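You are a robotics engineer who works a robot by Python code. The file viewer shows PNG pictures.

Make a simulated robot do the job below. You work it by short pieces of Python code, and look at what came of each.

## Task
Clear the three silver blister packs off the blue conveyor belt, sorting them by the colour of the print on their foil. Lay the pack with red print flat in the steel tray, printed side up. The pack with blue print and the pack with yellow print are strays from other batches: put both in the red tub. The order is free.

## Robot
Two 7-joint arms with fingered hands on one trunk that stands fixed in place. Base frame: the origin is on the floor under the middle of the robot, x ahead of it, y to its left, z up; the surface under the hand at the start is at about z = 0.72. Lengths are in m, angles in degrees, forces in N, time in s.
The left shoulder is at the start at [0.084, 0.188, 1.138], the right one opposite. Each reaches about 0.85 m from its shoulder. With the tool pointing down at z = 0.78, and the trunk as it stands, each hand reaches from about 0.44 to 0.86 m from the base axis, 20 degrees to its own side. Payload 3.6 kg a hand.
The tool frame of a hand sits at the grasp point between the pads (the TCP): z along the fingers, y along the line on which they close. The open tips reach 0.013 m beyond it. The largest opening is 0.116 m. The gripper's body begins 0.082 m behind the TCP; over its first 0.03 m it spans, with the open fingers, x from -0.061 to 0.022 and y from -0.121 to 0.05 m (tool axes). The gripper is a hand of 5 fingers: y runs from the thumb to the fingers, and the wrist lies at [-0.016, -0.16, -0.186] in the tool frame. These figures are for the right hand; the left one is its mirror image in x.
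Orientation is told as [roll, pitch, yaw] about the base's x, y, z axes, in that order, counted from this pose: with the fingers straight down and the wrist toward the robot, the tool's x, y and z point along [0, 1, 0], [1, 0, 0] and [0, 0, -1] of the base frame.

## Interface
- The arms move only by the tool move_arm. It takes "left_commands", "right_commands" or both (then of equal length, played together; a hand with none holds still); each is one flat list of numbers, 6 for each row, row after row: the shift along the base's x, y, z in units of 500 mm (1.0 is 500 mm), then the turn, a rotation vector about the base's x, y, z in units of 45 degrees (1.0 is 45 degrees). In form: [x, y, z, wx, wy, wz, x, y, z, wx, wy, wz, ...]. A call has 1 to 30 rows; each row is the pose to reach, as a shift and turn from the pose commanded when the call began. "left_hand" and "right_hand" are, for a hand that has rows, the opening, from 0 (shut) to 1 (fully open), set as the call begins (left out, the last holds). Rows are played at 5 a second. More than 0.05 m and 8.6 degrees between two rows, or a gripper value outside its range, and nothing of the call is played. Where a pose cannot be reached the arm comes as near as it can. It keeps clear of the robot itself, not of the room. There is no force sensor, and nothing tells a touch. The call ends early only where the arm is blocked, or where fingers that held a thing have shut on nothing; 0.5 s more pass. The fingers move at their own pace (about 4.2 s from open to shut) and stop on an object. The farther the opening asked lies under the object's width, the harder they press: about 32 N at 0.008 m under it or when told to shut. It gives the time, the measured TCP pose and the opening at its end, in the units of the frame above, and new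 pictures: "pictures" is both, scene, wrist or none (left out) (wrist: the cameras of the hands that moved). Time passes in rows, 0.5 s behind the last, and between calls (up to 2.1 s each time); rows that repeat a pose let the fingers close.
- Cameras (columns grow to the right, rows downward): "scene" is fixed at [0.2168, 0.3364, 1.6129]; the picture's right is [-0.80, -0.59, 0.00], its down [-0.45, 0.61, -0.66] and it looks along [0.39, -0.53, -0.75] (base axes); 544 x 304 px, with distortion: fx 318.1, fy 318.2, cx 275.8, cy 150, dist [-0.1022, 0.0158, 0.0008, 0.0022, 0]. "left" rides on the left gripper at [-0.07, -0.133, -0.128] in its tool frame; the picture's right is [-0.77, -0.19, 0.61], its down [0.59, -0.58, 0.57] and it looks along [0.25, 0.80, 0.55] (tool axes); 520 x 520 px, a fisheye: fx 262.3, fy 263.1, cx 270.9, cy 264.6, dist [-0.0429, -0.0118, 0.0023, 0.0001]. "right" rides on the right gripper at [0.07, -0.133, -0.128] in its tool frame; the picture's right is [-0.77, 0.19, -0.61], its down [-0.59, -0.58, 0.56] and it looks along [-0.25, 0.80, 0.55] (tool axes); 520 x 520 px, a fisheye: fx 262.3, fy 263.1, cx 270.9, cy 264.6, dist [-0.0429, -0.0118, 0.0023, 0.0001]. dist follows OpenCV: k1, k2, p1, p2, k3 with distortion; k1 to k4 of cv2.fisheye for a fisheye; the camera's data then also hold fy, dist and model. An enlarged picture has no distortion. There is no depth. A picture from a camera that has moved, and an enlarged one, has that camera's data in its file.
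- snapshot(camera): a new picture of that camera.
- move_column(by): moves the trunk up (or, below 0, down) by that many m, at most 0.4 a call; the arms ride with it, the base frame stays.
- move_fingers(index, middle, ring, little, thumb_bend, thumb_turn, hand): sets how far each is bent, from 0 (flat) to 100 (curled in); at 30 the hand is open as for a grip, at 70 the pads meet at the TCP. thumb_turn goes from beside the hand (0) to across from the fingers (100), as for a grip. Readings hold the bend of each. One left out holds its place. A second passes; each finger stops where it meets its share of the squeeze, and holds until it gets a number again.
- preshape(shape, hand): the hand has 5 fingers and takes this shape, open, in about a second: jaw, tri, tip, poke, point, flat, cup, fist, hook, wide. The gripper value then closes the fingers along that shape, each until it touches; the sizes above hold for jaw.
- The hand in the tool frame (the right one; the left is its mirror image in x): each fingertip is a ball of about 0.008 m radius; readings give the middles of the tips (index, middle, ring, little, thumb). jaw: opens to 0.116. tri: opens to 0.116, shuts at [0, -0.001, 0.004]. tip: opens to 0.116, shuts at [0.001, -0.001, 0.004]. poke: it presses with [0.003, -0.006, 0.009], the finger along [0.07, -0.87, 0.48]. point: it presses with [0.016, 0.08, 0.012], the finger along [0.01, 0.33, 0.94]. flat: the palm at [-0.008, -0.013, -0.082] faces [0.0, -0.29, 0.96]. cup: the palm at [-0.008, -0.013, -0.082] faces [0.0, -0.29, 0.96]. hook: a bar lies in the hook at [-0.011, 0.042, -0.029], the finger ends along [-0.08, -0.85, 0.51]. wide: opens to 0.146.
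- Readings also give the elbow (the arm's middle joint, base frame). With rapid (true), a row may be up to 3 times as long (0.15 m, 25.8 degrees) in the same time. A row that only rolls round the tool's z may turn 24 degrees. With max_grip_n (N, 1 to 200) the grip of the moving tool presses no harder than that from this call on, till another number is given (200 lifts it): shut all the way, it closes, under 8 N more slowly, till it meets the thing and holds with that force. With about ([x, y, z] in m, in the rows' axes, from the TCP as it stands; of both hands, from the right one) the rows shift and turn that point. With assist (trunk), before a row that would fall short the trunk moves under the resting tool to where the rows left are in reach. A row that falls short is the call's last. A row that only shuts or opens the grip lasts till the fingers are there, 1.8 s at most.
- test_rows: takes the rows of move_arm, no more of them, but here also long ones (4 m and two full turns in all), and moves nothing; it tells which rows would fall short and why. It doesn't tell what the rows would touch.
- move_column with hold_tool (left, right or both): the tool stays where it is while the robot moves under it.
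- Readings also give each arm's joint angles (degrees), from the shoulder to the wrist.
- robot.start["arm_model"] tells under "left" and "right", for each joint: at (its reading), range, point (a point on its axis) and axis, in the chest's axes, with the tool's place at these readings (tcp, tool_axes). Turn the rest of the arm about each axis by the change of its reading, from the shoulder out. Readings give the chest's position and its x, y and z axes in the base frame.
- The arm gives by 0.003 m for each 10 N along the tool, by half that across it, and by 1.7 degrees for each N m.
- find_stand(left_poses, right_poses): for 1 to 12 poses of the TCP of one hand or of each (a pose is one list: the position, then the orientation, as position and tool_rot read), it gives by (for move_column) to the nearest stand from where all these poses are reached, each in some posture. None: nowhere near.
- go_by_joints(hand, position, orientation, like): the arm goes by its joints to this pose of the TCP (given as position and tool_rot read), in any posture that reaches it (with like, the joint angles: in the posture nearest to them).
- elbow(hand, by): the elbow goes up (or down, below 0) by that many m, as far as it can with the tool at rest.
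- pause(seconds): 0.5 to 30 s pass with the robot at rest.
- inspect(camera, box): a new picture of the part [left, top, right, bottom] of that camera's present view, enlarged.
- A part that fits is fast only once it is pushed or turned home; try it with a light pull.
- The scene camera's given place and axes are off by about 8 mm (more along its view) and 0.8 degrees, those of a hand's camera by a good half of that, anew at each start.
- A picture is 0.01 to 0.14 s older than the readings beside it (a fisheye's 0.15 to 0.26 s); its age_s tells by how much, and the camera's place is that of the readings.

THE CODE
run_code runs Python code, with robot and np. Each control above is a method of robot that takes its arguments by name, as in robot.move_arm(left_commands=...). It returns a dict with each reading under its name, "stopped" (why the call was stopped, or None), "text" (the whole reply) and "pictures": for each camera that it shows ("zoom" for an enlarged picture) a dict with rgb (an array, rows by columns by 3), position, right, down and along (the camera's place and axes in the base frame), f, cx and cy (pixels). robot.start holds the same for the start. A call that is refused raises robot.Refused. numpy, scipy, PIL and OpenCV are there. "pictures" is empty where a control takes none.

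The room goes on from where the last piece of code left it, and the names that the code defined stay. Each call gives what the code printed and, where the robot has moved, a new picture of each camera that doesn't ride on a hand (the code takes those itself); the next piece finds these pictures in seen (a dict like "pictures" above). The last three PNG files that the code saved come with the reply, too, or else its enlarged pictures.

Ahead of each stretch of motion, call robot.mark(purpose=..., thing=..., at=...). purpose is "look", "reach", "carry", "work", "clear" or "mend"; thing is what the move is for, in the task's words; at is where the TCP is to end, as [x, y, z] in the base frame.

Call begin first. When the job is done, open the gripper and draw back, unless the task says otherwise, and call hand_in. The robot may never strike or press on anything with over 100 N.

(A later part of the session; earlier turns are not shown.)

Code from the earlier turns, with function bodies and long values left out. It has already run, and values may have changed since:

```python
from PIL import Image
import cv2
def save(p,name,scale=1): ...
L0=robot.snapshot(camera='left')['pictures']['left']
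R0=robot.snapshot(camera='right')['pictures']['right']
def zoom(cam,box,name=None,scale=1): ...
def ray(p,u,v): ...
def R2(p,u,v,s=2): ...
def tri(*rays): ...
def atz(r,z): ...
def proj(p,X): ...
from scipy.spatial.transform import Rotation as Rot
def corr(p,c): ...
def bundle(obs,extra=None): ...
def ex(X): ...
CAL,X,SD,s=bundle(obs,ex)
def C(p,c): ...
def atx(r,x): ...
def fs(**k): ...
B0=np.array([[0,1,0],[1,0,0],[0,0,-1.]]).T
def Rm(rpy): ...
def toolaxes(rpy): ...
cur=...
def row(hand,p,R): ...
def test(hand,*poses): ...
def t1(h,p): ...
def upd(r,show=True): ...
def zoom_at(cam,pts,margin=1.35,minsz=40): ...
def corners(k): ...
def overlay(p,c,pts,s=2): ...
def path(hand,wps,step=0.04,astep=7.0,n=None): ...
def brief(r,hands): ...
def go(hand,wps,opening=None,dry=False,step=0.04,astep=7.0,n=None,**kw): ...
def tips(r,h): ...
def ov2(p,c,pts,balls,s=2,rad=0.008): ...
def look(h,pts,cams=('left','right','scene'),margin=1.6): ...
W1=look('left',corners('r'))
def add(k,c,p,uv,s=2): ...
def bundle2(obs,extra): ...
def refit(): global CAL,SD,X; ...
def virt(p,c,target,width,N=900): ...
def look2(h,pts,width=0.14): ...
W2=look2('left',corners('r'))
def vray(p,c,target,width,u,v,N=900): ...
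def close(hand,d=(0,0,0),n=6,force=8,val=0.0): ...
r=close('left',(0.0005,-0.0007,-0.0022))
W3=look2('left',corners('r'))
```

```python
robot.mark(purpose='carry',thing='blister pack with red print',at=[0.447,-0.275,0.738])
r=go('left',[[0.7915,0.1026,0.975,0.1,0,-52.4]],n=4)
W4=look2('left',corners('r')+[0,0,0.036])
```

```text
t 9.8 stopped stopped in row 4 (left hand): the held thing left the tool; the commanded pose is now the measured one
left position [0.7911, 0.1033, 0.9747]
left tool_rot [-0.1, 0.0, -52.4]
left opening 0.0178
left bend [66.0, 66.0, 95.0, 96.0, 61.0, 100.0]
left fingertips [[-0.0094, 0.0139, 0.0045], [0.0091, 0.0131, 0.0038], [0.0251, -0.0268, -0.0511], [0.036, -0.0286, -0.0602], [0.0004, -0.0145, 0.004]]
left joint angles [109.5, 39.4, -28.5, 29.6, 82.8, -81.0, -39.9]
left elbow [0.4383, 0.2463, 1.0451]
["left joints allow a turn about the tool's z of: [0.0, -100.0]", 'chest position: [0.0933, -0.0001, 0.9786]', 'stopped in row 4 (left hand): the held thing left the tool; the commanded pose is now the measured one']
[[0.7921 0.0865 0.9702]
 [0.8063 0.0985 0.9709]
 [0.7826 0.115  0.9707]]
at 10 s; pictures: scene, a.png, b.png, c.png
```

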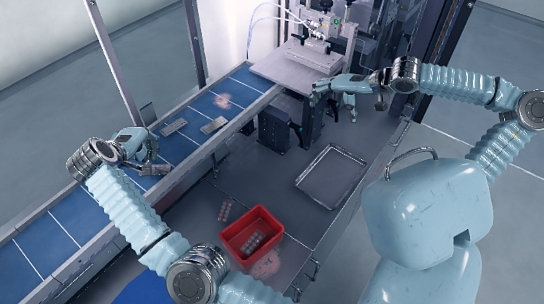

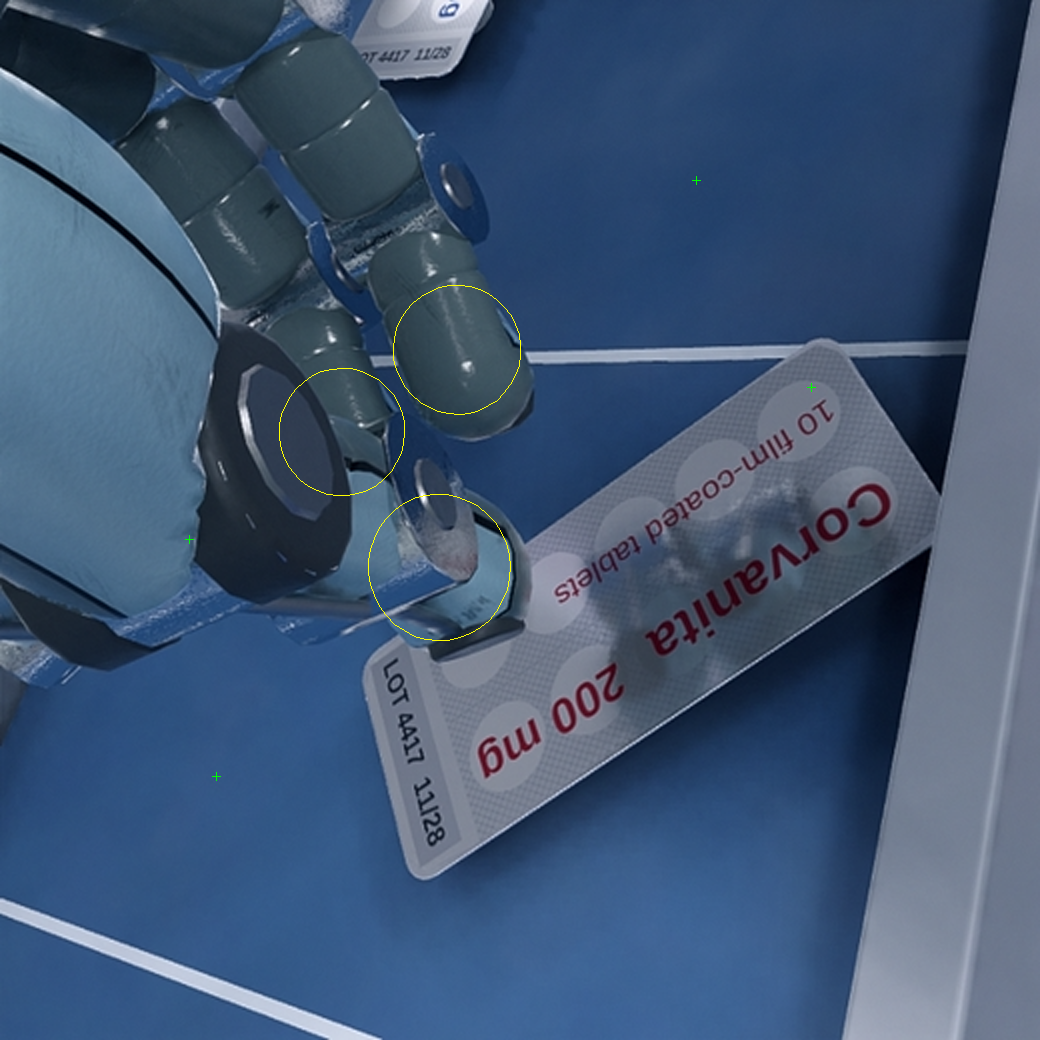

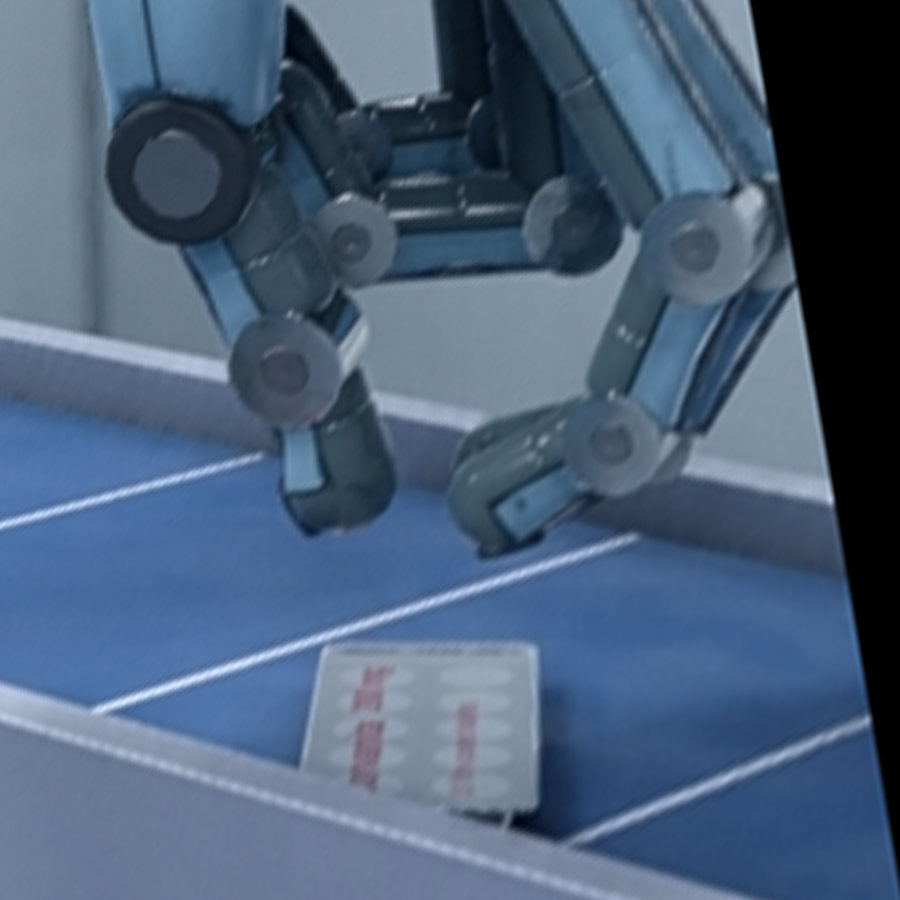

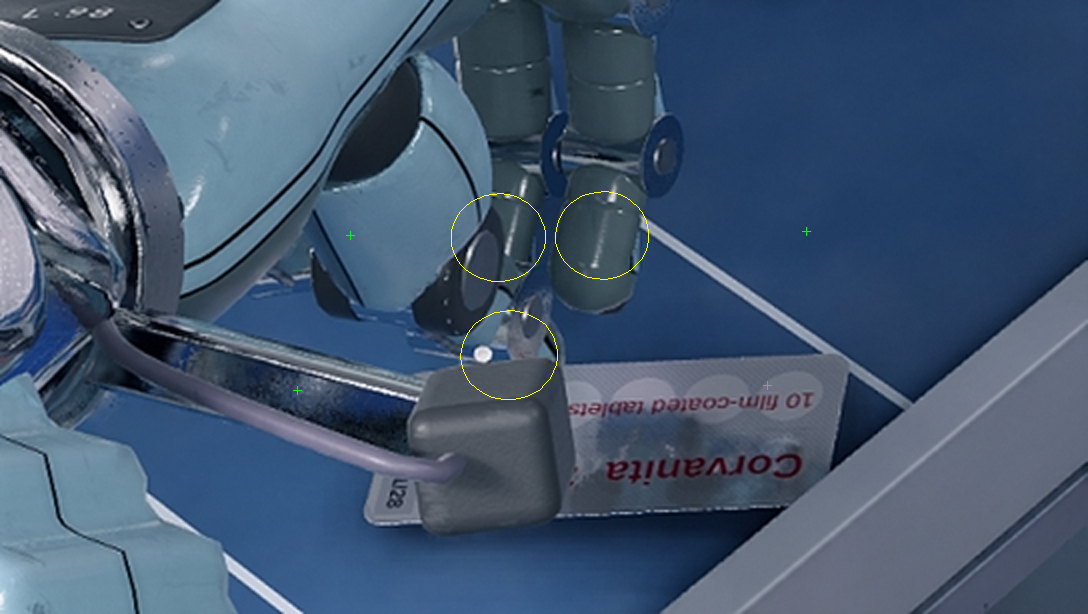

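```python
cur['left']=(np.array(r['left_position']),Rm(r['left_tool_rot']))
tg=[0.7885,0.1034,0.9397]
a=virt(W2['R'],'R',tg,0.12,1000);b=virt(W3['R'],'R',tg,0.12,1000)
Image.fromarray(np.vstack([a[250:750],b[250:750]])).save('a.png')
Image.fromarray(((a.astype(int)+b)//2).astype('uint8')).save('b.png')
def ortho(p,c,cx,cy,z,w,N=700):
    g=(np.arange(N)-N/2)/N*w;U,Vv=np.meshgrid(g,g)
    pts=np.c_[cx-Vv.ravel(),cy-U.ravel(),np.full(N*N,z)]
    uv=proj(C(p,c),pts).reshape(N,N,2).astype(np.float32)
    return cv2.remap(np.ascontiguousarray(p['rgb']).astype('uint8'),uv[...,0],uv[...,1],cv2.INTER_CUBIC)
# same camera pose for both: shows the true shift of the hand
q=dict(W3['L']); 
for k in ('position','right','down','along'): q[k]=W2['L'][k]
a=ortho(W2['L'],'L',0.77,0.10,0.925,0.16,1000);b=ortho(q,'L',0.77,0.10,0.925,0.16,1000)
Image.fromarray(((a.astype(int)+b)//2).astype('uint8')).save('c.png')
for W in (W2,W3): print({k:W[k]['age_s'] for k in W})
print(robot.snapshot(camera='left')['text'])
```

```text
{'L': 0.2, 'R': 0.203, 'S': 0.043}
{'L': 0.201, 'R': 0.204, 'S': 0.044}
taken
at 10 s; pictures: a.png, b.png, c.png
```

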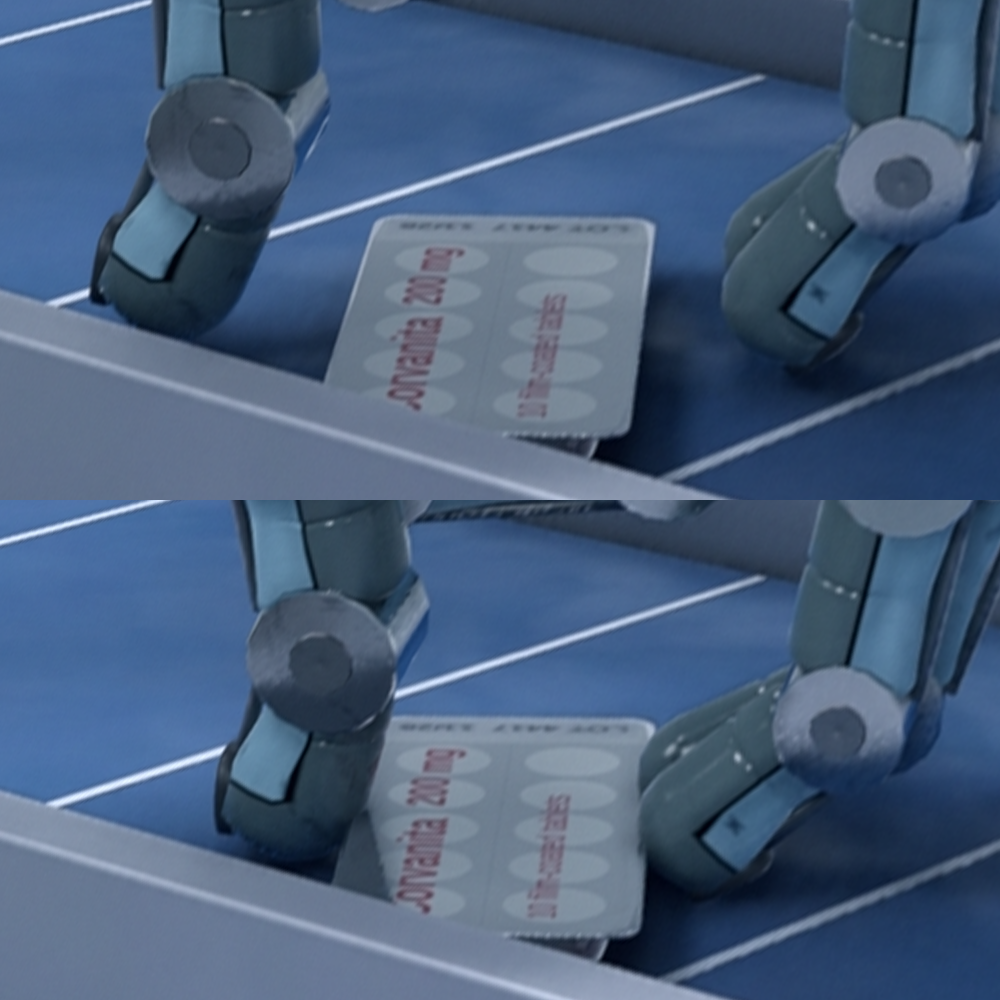

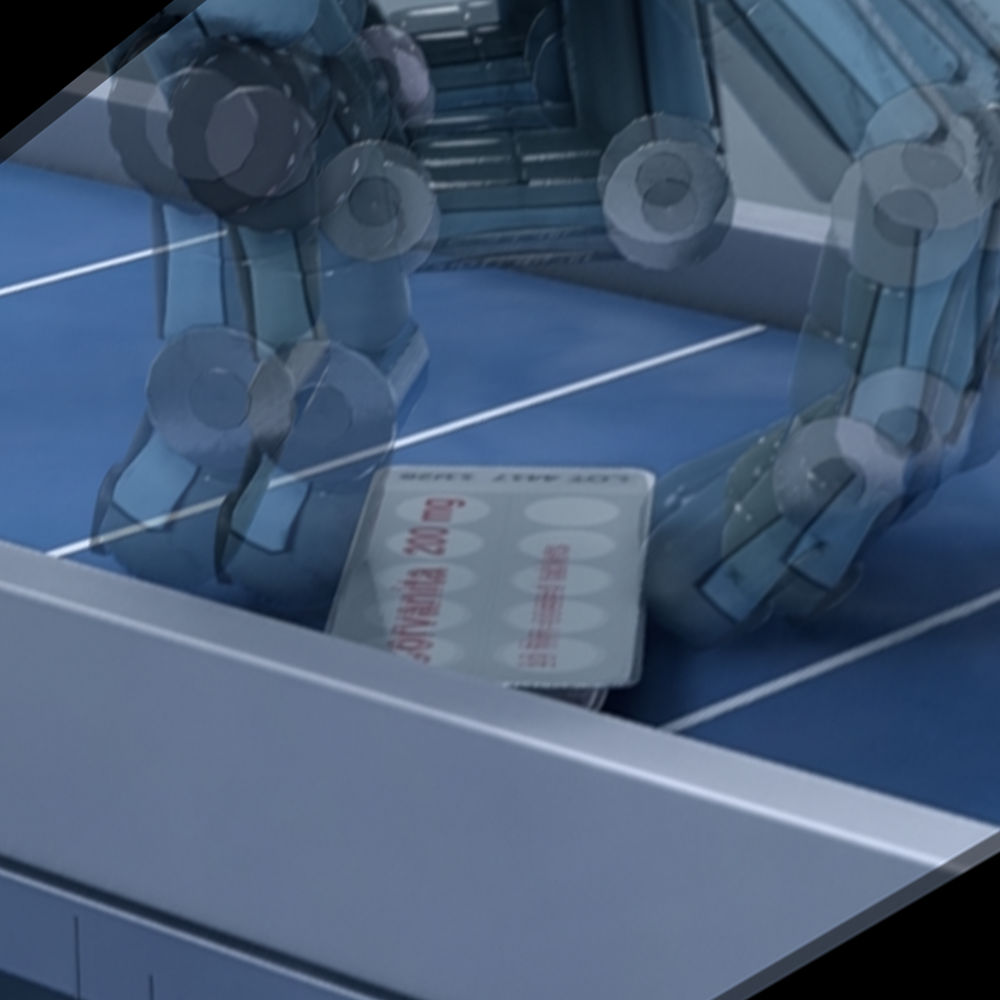

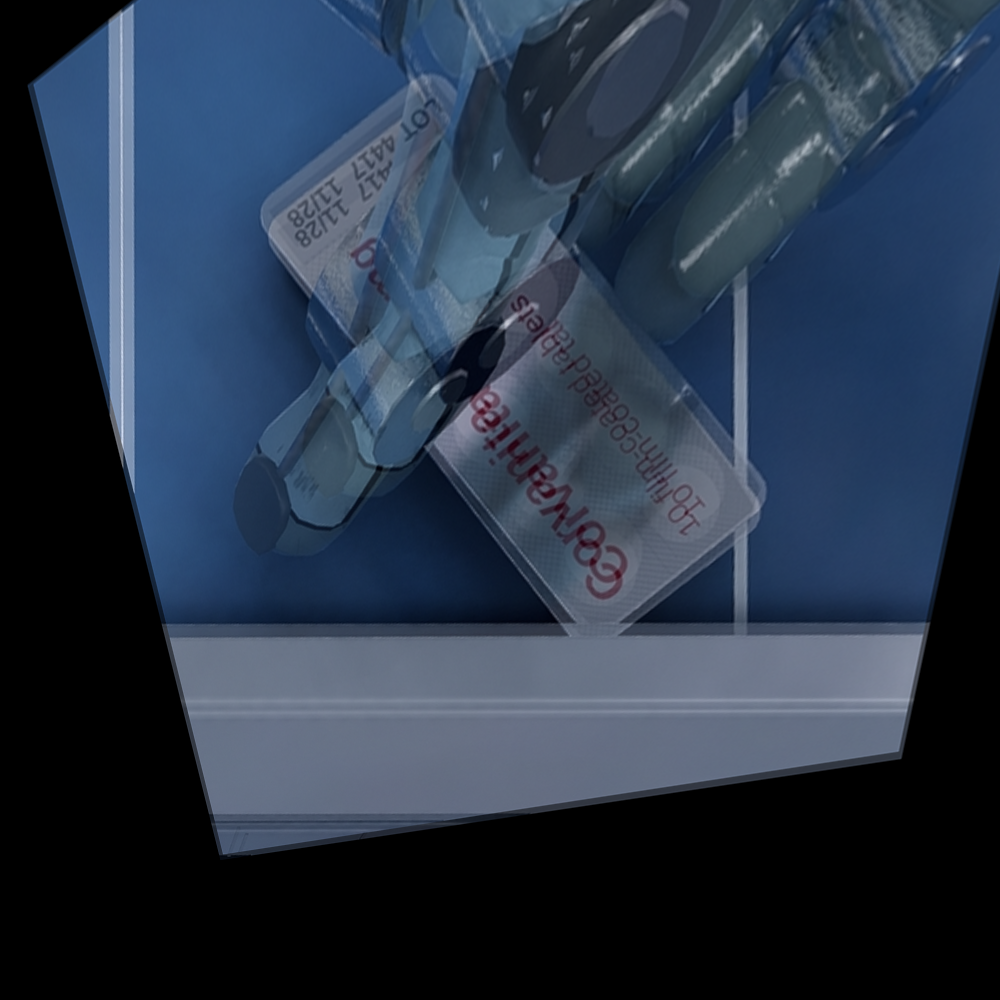

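```python
def at_xy(rr,xy):
    o,d=rr; t=np.dot(np.array(xy)-o[:2],d[:2])/np.dot(d[:2],d[:2]); return o+t*d
print('index',at_xy(vray(W3['R'],'R',tg,0.12,711,579,1000),[0.798,0.078]))
print('thumb',at_xy(vray(W3['R'],'R',tg,0.12,292,542,1000),[0.7745,0.123]))
print('Cfar',at_xy(vray(W2['R'],'R',tg,0.12,630,686,1000),X['r_Cfar'][:2]))
print('LOTnear',at_xy(vray(W2['R'],'R',tg,0.12,375,466,1000),X['r_LOTnear'][:2]))
print('LOTfar',at_xy(vray(W2['R'],'R',tg,0.12,657,468,1000),X['r_LOTfar'][:2]))
# belt height from the white line: rectify both cameras to z=0.925
pR=zoom_at('right',corners('r'),1.8); pS=zoom_at('scene',corners('r'),2.2); pL=zoom_at('left',corners('r'),1.8)
for z,n in ((0.925,'a'),(0.932,'b')):
    ims=[ortho(p,c,0.79,0.10,z,0.14,560) for p,c in ((pR,'R'),(pS,'S'),(pL,'L'))]
    bl=((ims[0].astype(int)+ims[1])//2).astype('uint8')
    Image.fromarray(np.vstack([np.hstack(ims[:2]),np.hstack([ims[2],bl])])).save(n+'.png')
p=zoom_at('left',corners('b'),1.3); Image.fromarray(virt(p,'L',corners('b').mean(0),0.1)).save('c.png')
```

```text
index [0.7978 0.0783 0.9329]
thumb [0.7737 0.1238 0.9336]
Cfar [0.7645 0.0629 0.9318]
LOTnear [0.8083 0.1422 0.9317]
LOTfar [0.8306 0.1137 0.9321]
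at 10 s; pictures: a.png, b.png, c.png
```

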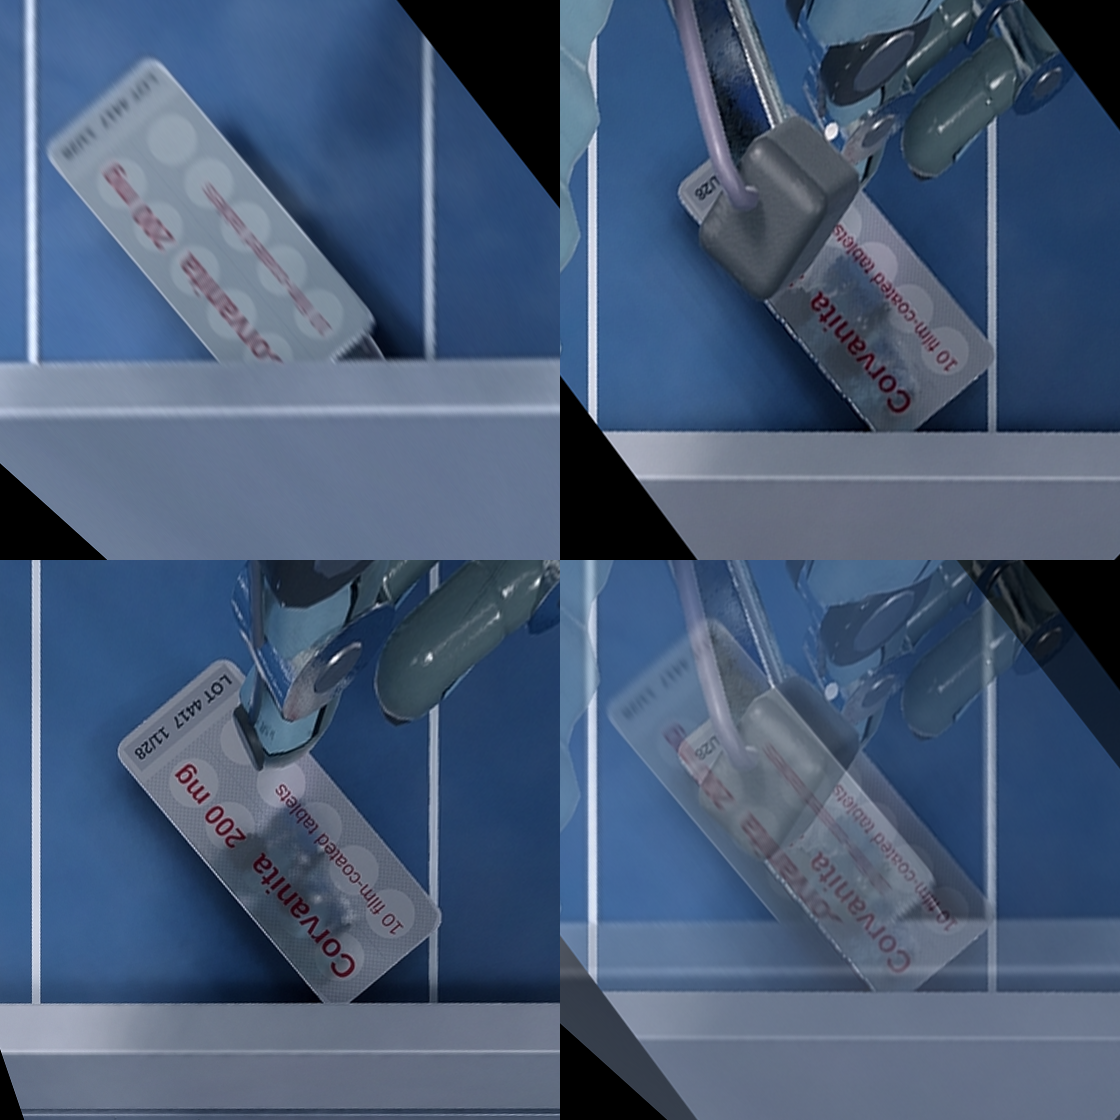

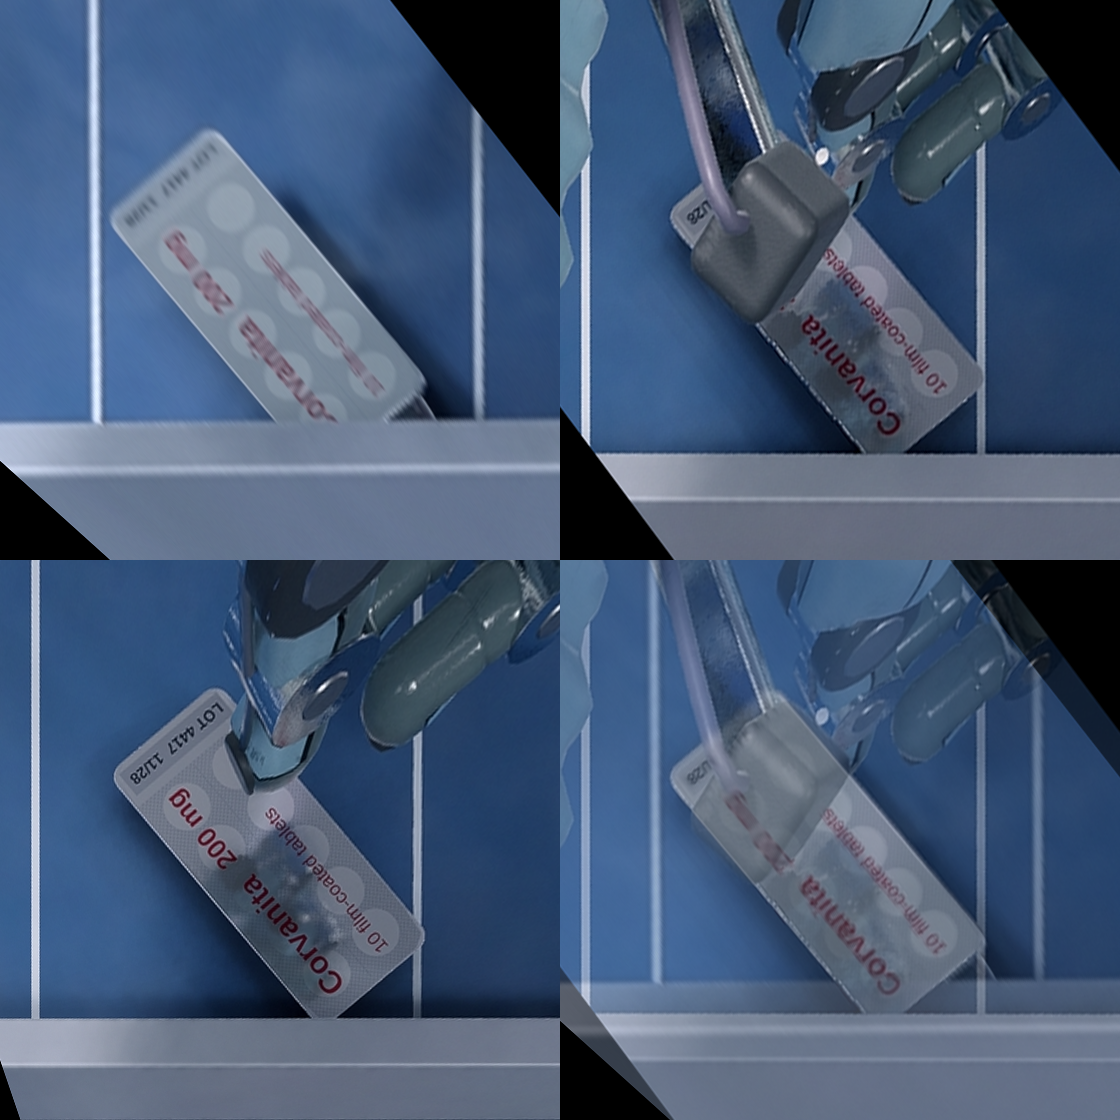

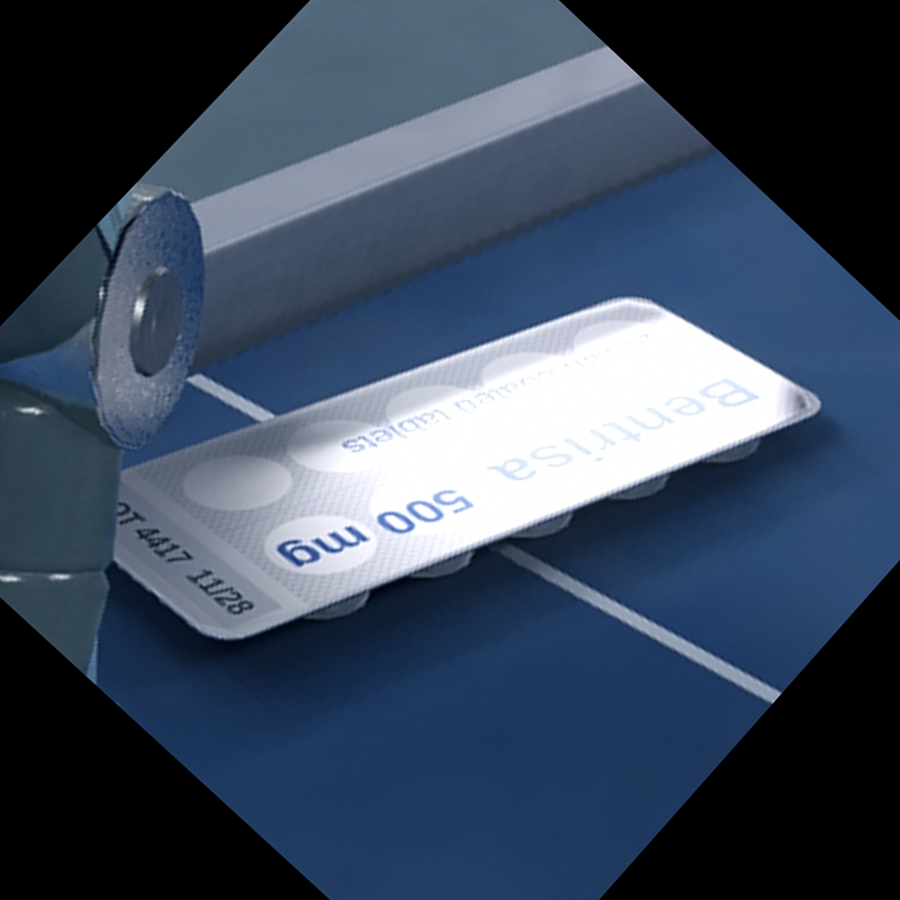

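```python
X['r_LOTnear']=np.array([0.807,0.1433,0.932]);X['r_Cfar']=np.array([0.7653,0.0633,0.932]);X['r_LOTfar']=np.array([0.8290,0.1165,0.932]);X['r_Cnear']=X['r_Cfar']+X['r_LOTnear']-X['r_LOTfar']
robot.mark(purpose='mend',thing='blister pack with red print',at=[0.790,0.103,0.937])
r=go('left',[[0.7903,0.1029,0.9372,0.1,0,-50.0]],opening=0.42,n=10)
W5=look2('left',corners('r'))
a=virt(W5['R'],'R',tg,0.12,1000);b=virt(W3['R'],'R',tg,0.12,1000)
Image.fromarray(np.vstack([a[250:750],b[250:750]])).save('b.png')
```

```text
t 12.5 stopped None
left position [0.7903, 0.101, 0.9401]
left tool_rot [-0.1, 0.0, -50.1]
left opening 0.0478
left bend [53.0, 53.0, 95.0, 96.0, 54.0, 100.0]
left fingertips [[-0.0099, 0.0324, 0.0056], [0.0091, 0.0312, 0.0039], [0.0247, -0.0261, -0.0506], [0.0365, -0.0283, -0.0599], [0.0005, -0.0318, 0.0062]]
left joint angles [101.0, 41.7, -27.9, 42.9, 81.5, -77.7, -32.6]
left elbow [0.4411, 0.2742, 1.0061]
["left joints allow a turn about the tool's z of: [0.0, -100.0]", 'chest position: [0.093, 0.0, 0.9787]']
[[0.8035 0.0698 0.9345]
 [0.8173 0.0829 0.9362]
 [0.7703 0.1257 0.9339]]
at 12 s; pictures: scene, a.png, c.png, b.png
```

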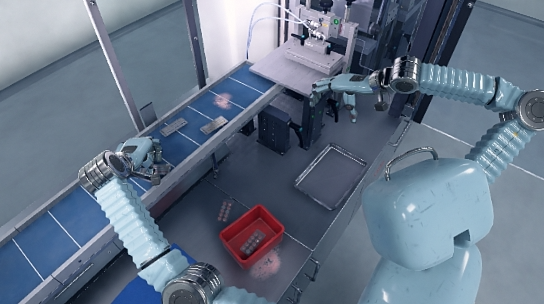

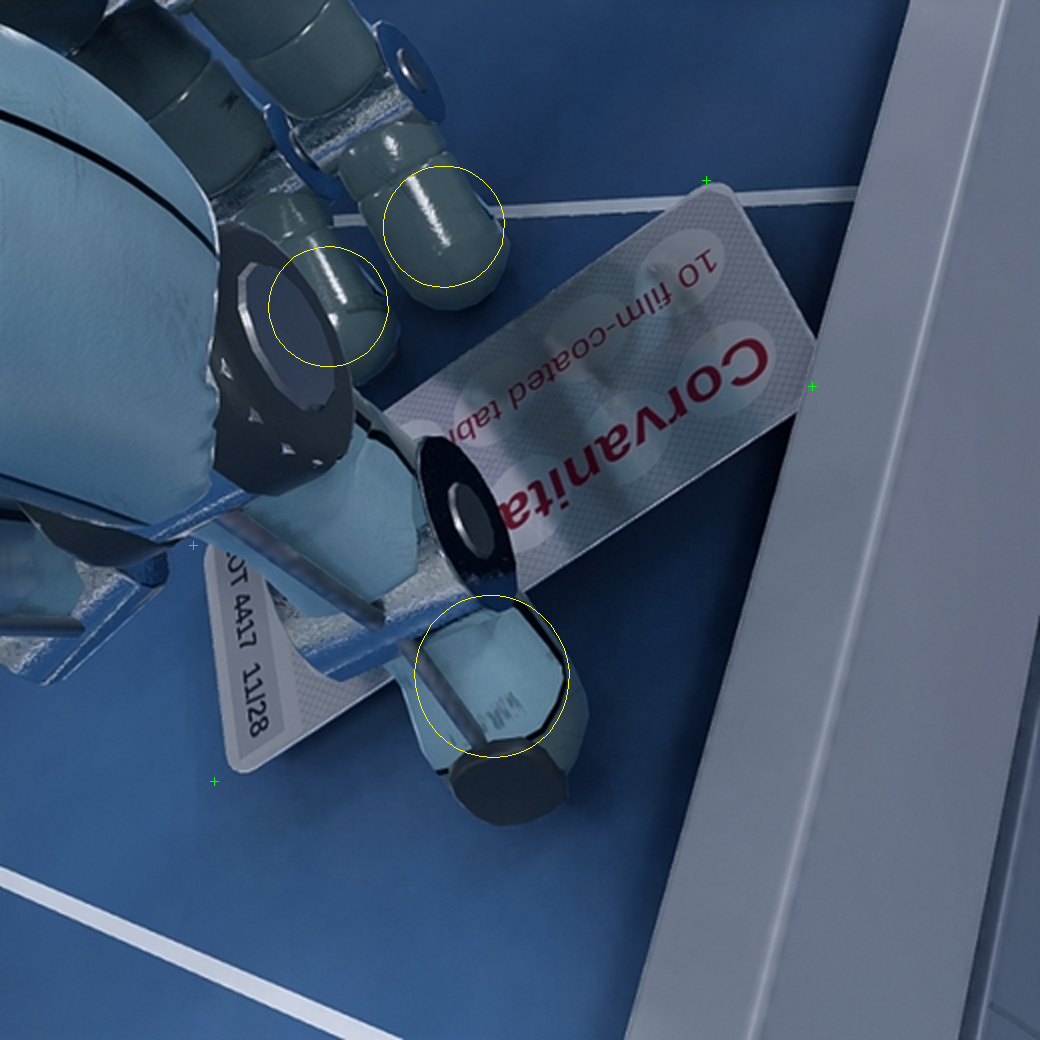

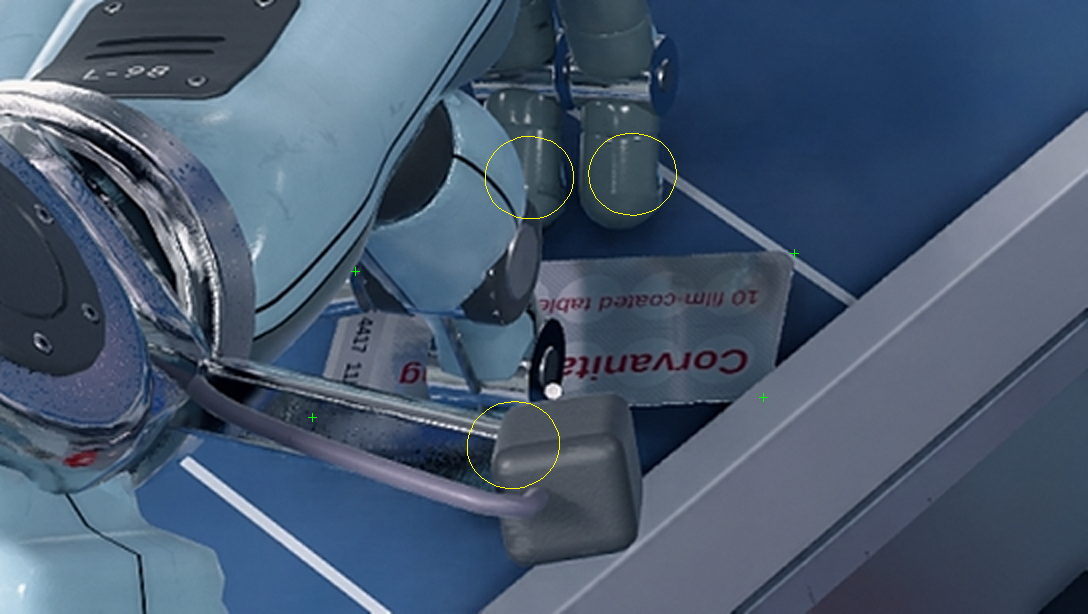

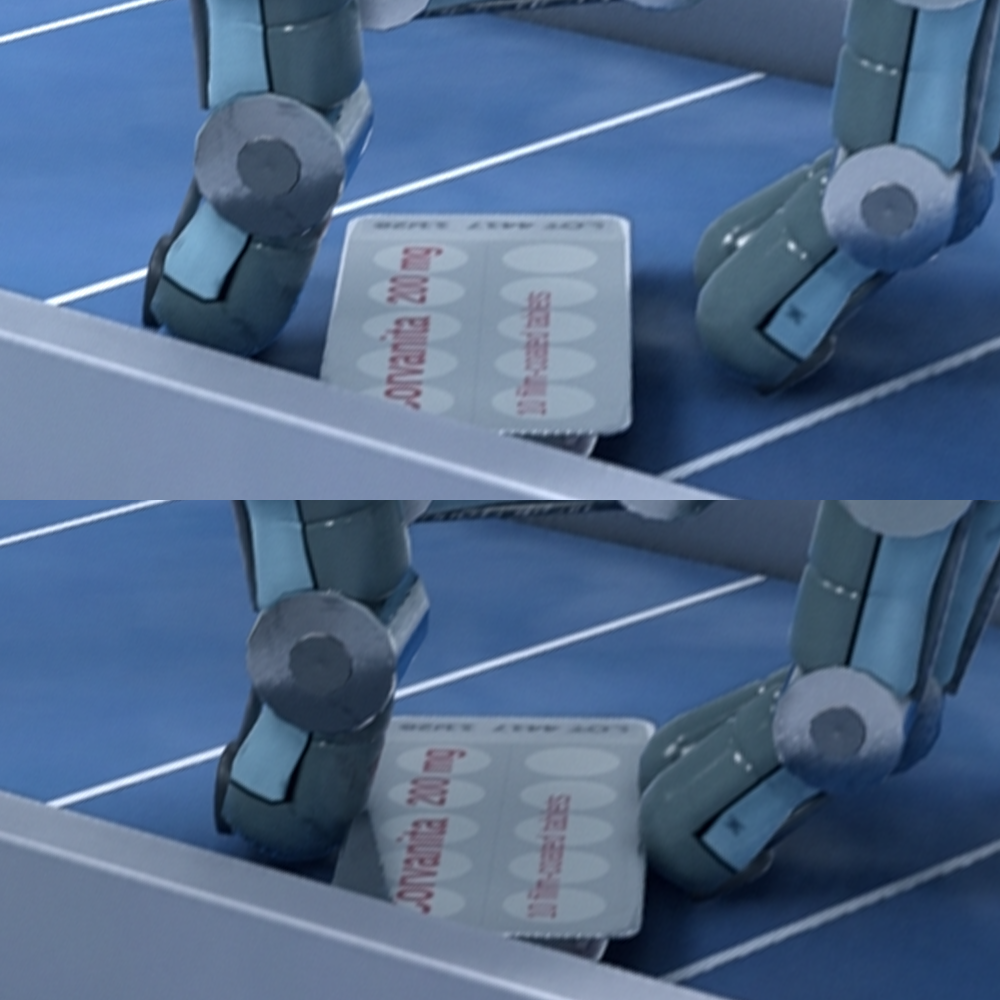

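```python
def tcp_from_cam(p,h='left'):
    sx=-1 if h=='left' else 1
    ref=L0 if h=='left' else R0
    A0=toolaxes(robot.start[h+'_tool_rot']);Bc=np.stack([ref['right'],ref['down'],ref['along']],1)
    M=A0.T@Bc; t=A0.T@(ref['position']-np.array(robot.start[h+'_position']))
    A=np.stack([p['right'],p['down'],p['along']],1)@np.linalg.inv(M)
    return p['position']-A@t, Rot.from_matrix(A@B0.T).as_euler('xyz',degrees=True),t
for W in (W1,W2,W3,W4,W5): print(tcp_from_cam(W['L']))
pn=zoom_at('left',np.vstack([corners('r'),tips(r,'left')[[0,1,4]]]),1.5); print(tcp_from_cam(pn))
Image.fromarray(ov2(pn,'L',corners('r'),tips(r,'left')[[0,1,4]])).save('a.png')
T=tips(r,'left')[[0,1,4]]
pr=zoom_at('right',np.vstack([corners('r'),T]),1.1,30)
Image.fromarray(np.vstack([virt(pr,'R',tg,0.12,1000)[250:750],virt(W5['R'],'R',tg,0.12,1000)[250:750]])).save('b.png')
```

```text
(array([0.7872, 0.1056, 0.9759]), array([ -0.1876,   0.0701, -52.4815]), array([-0.0698, -0.1339, -0.1263]))
(array([0.7891, 0.1015, 0.9403]), array([ -0.1575,   0.0394, -52.2117]), array([-0.0698, -0.1339, -0.1263]))
(array([0.7899, 0.1013, 0.94  ]), array([ -0.2109,  -0.1219, -52.3117]), array([-0.0698, -0.1339, -0.1263]))
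(array([0.7914, 0.1015, 0.9748]), array([ -0.1697,   0.0958, -52.4196]), array([-0.0698, -0.1339, -0.1263]))
(array([0.7888, 0.1019, 0.9403]), array([ -0.0152,   0.0744, -50.0791]), array([-0.0698, -0.1339, -0.1263]))
(array([0.7888, 0.1019, 0.9403]), array([ -0.0152,   0.0744, -50.0791]), array([-0.0698, -0.1339, -0.1263]))
at 12 s; pictures: a.png, b.png
```

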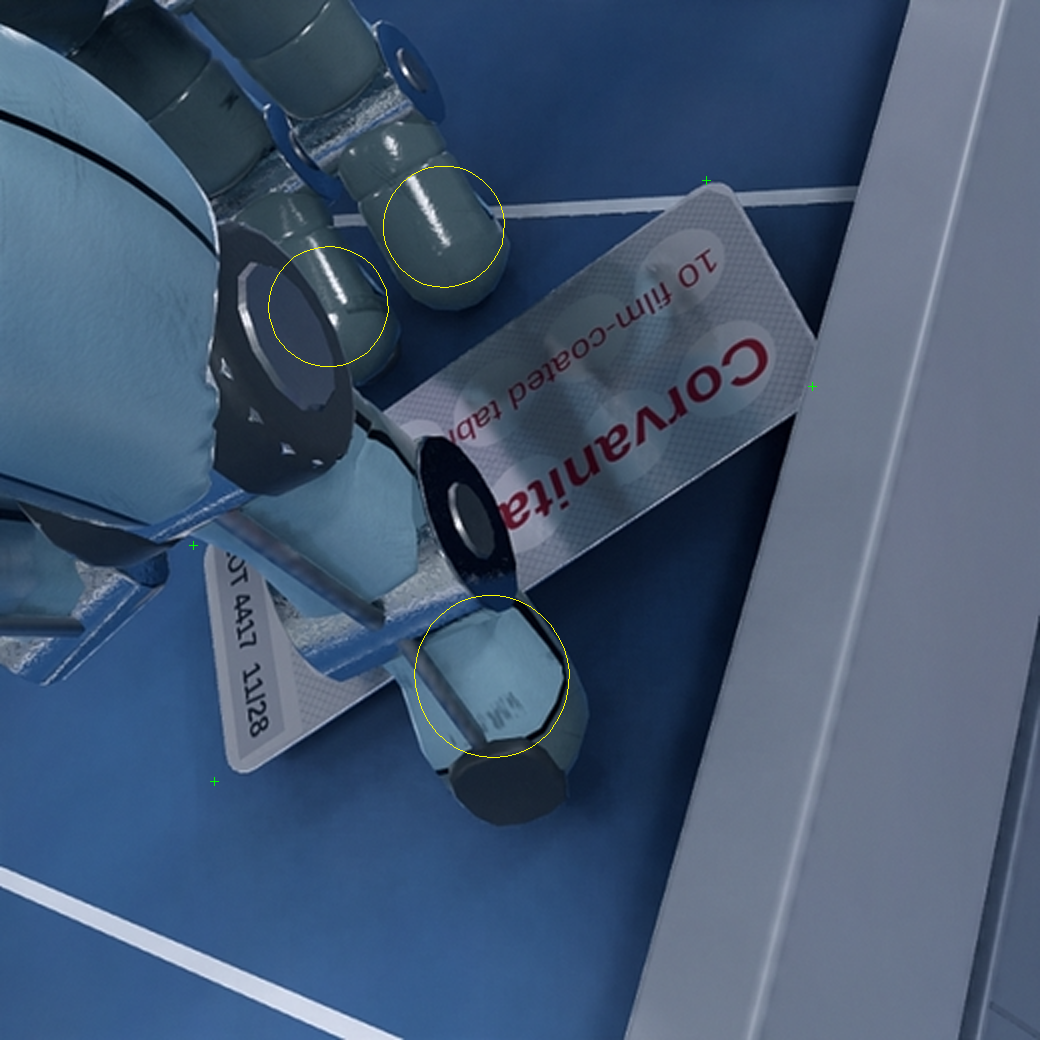

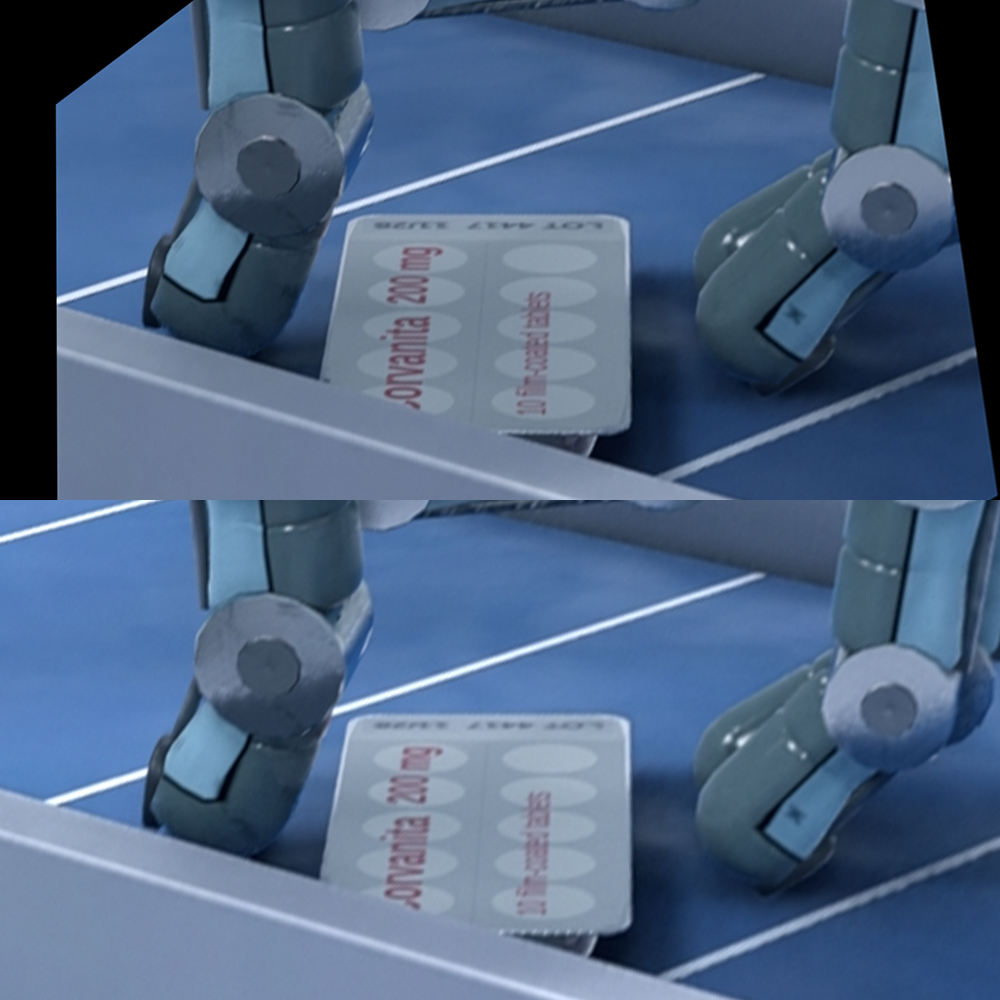

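```python
r=close('left',(0,0,0.0018),n=9,force=2)
def side(prev,h='left',o='right',target=None):
    target=target or tg
    T=tips(r,h)[[0,1,4]]
    p=zoom_at(o,np.vstack([corners('r'),T]),1.15,30)
    Image.fromarray(np.vstack([virt(p,o[0].upper(),target,0.12,1000)[200:750],virt(prev,o[0].upper(),target,0.12,1000)[200:750]])).save('b.png'); return p
W6=look2('left',corners('r'))
p6=side(pr)
```

```text
t 14.3 stopped None
left position [0.7903, 0.1013, 0.9401]
left tool_rot [-0.1, 0.2, -50.2]
left opening 0.0328
left bend [58.0, 58.0, 97.0, 98.0, 59.0, 100.0]
left fingertips [[-0.0085, 0.025, 0.0042], [0.009, 0.025, 0.0055], [0.0257, -0.0265, -0.0547], [0.0369, -0.0294, -0.0641], [0.0, -0.0243, 0.0043]]
left joint angles [101.2, 41.6, -27.9, 42.4, 81.5, -77.9, -32.8]
left elbow [0.438, 0.2713, 1.0051]
["left joints allow a turn about the tool's z of: [0.0, -100.0]", 'chest position: [0.0932, -0.0001, 0.9786]']
[[0.7998 0.0767 0.9358]
 [0.8132 0.0879 0.9345]
 [0.7747 0.12   0.9359]]
at 14 s; pictures: scene, a.png, c.png, b.png
```

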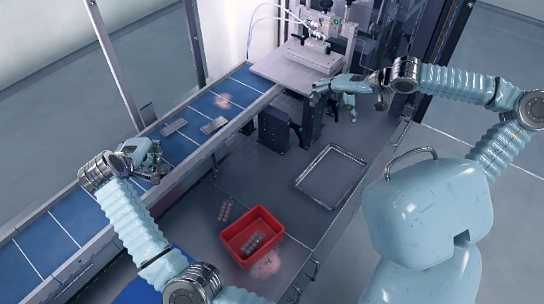

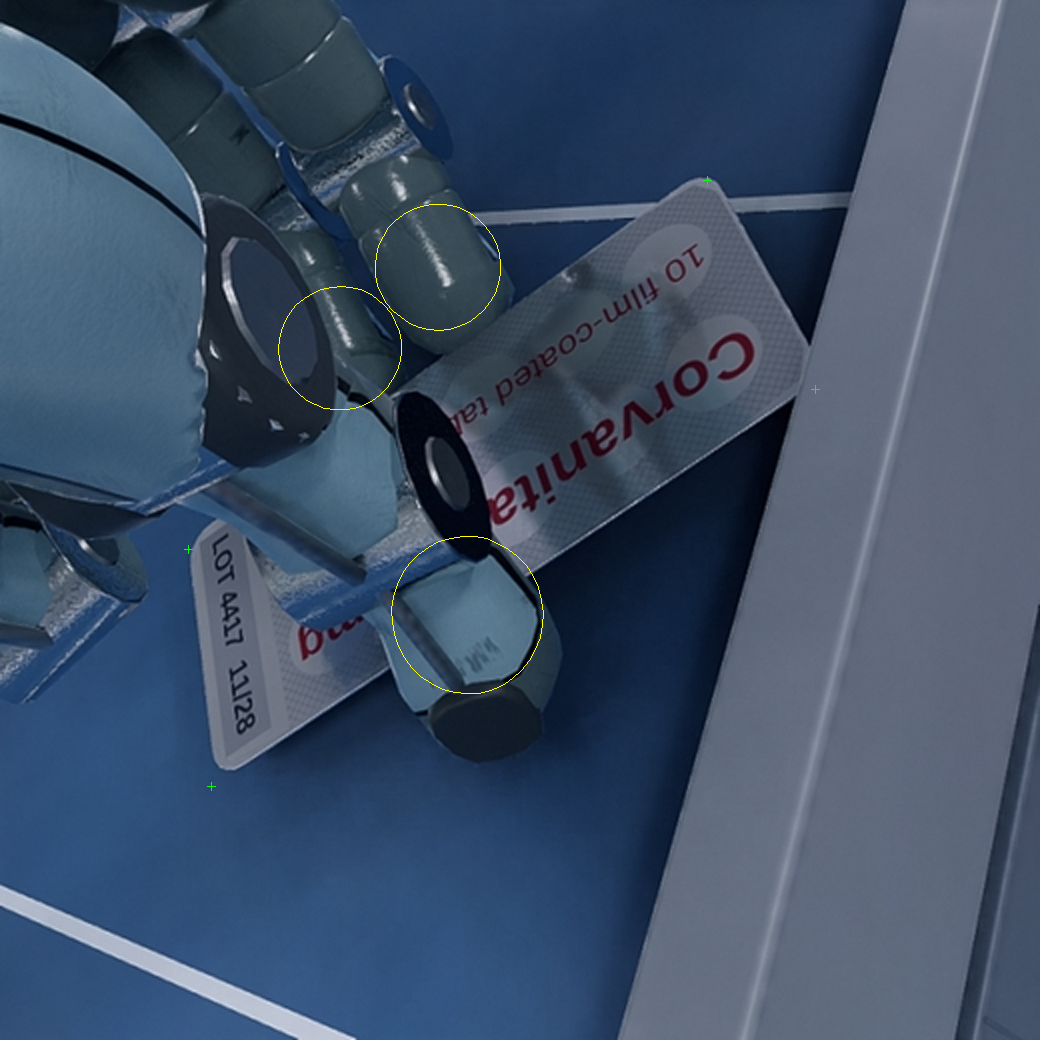

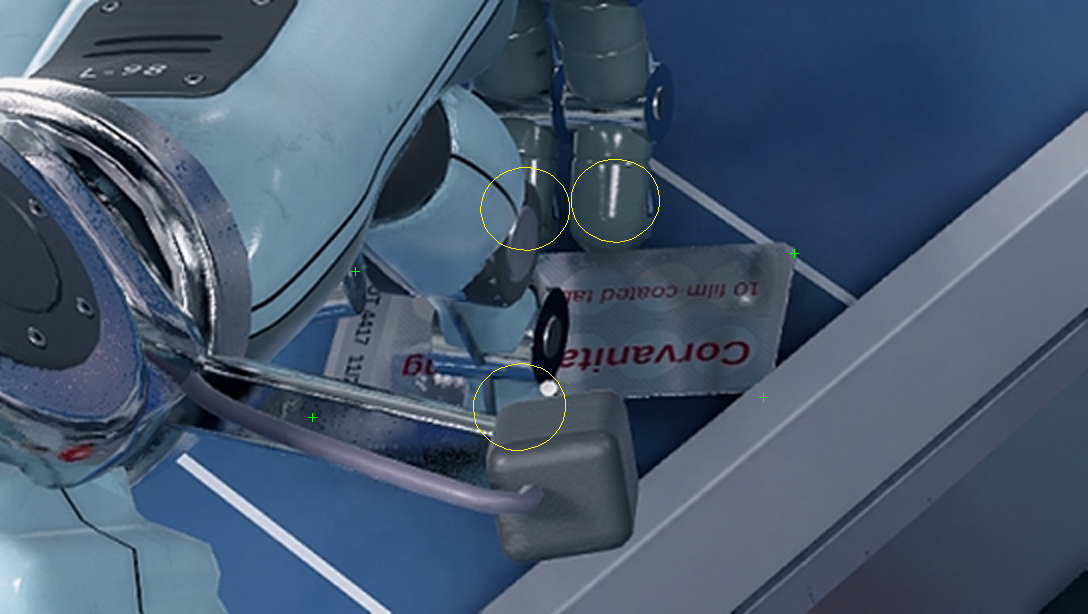

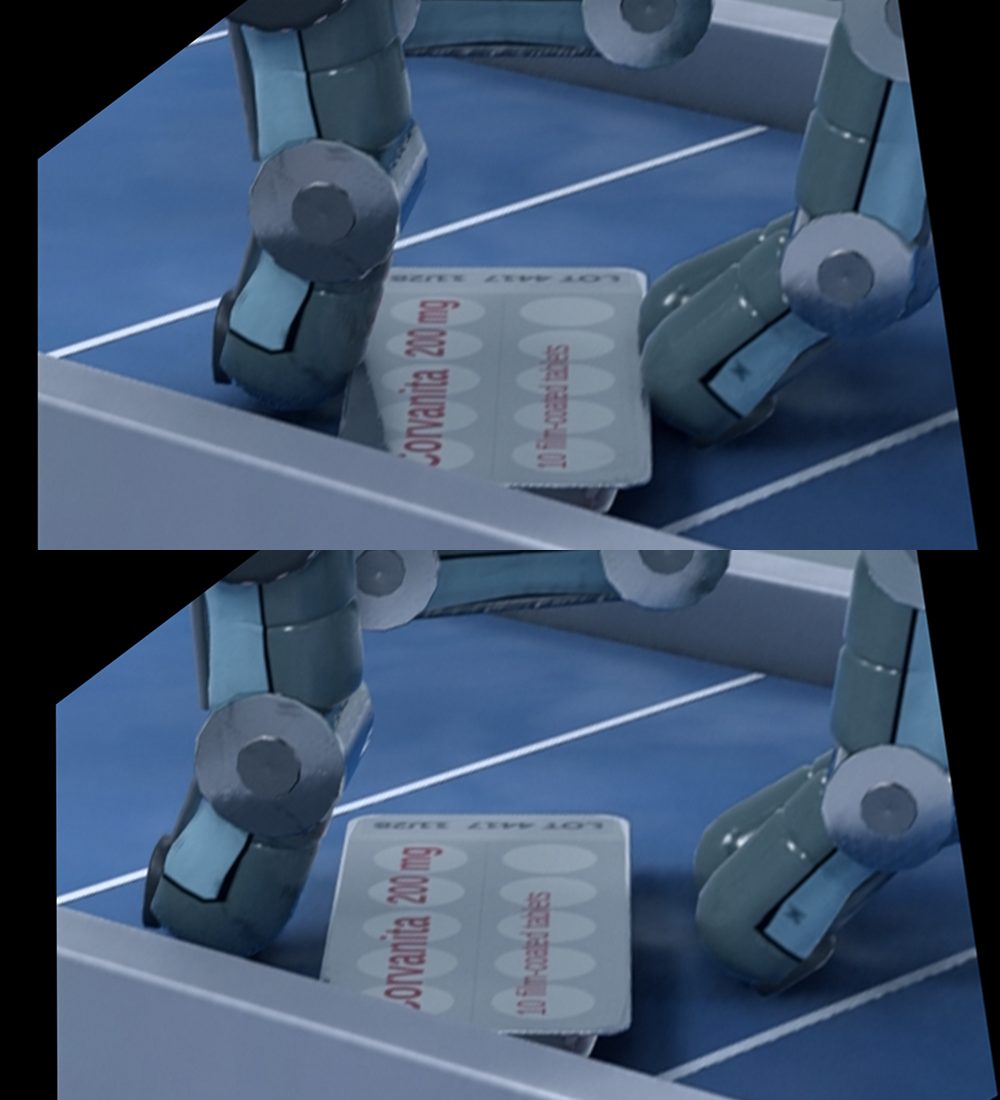

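```python
robot.mark(purpose='carry',thing='blister pack with red print',at=[0.447,-0.275,0.738])
r=go('left',[[0.7913,0.1029,0.962,0.1,0,-50.0]],n=5)
W7=look2('left',corners('r')+[0,0,0.022])
p7=side(p6,target=[0.7885,0.1034,0.95])
```

```text
t 15.5 stopped stopped in row 5 (left hand): the held thing left the tool; the commanded pose is now the measured one
left position [0.7894, 0.1017, 0.9602]
left tool_rot [-0.1, 0.3, -50.1]
left opening 0.0215
left bend [63.0, 63.0, 95.0, 96.0, 61.0, 100.0]
left fingertips [[-0.0093, 0.0184, 0.0042], [0.0089, 0.0168, 0.0051], [0.0258, -0.0267, -0.0508], [0.0365, -0.0292, -0.0602], [0.0002, -0.0153, 0.0034]]
left joint angles [104.9, 40.8, -28.0, 38.1, 81.3, -79.4, -34.1]
left elbow [0.4396, 0.2629, 1.0229]
["left joints allow a turn about the tool's z of: [0.0, -100.0]", 'chest position: [0.0932, -0.0002, 0.9787]', 'stopped in row 5 (left hand): the held thing left the tool; the commanded pose is now the measured one']
[[0.794  0.0816 0.9559]
 [0.807  0.0945 0.955 ]
 [0.7797 0.1136 0.9569]]
at 16 s; pictures: scene, a.png, c.png, b.png
```

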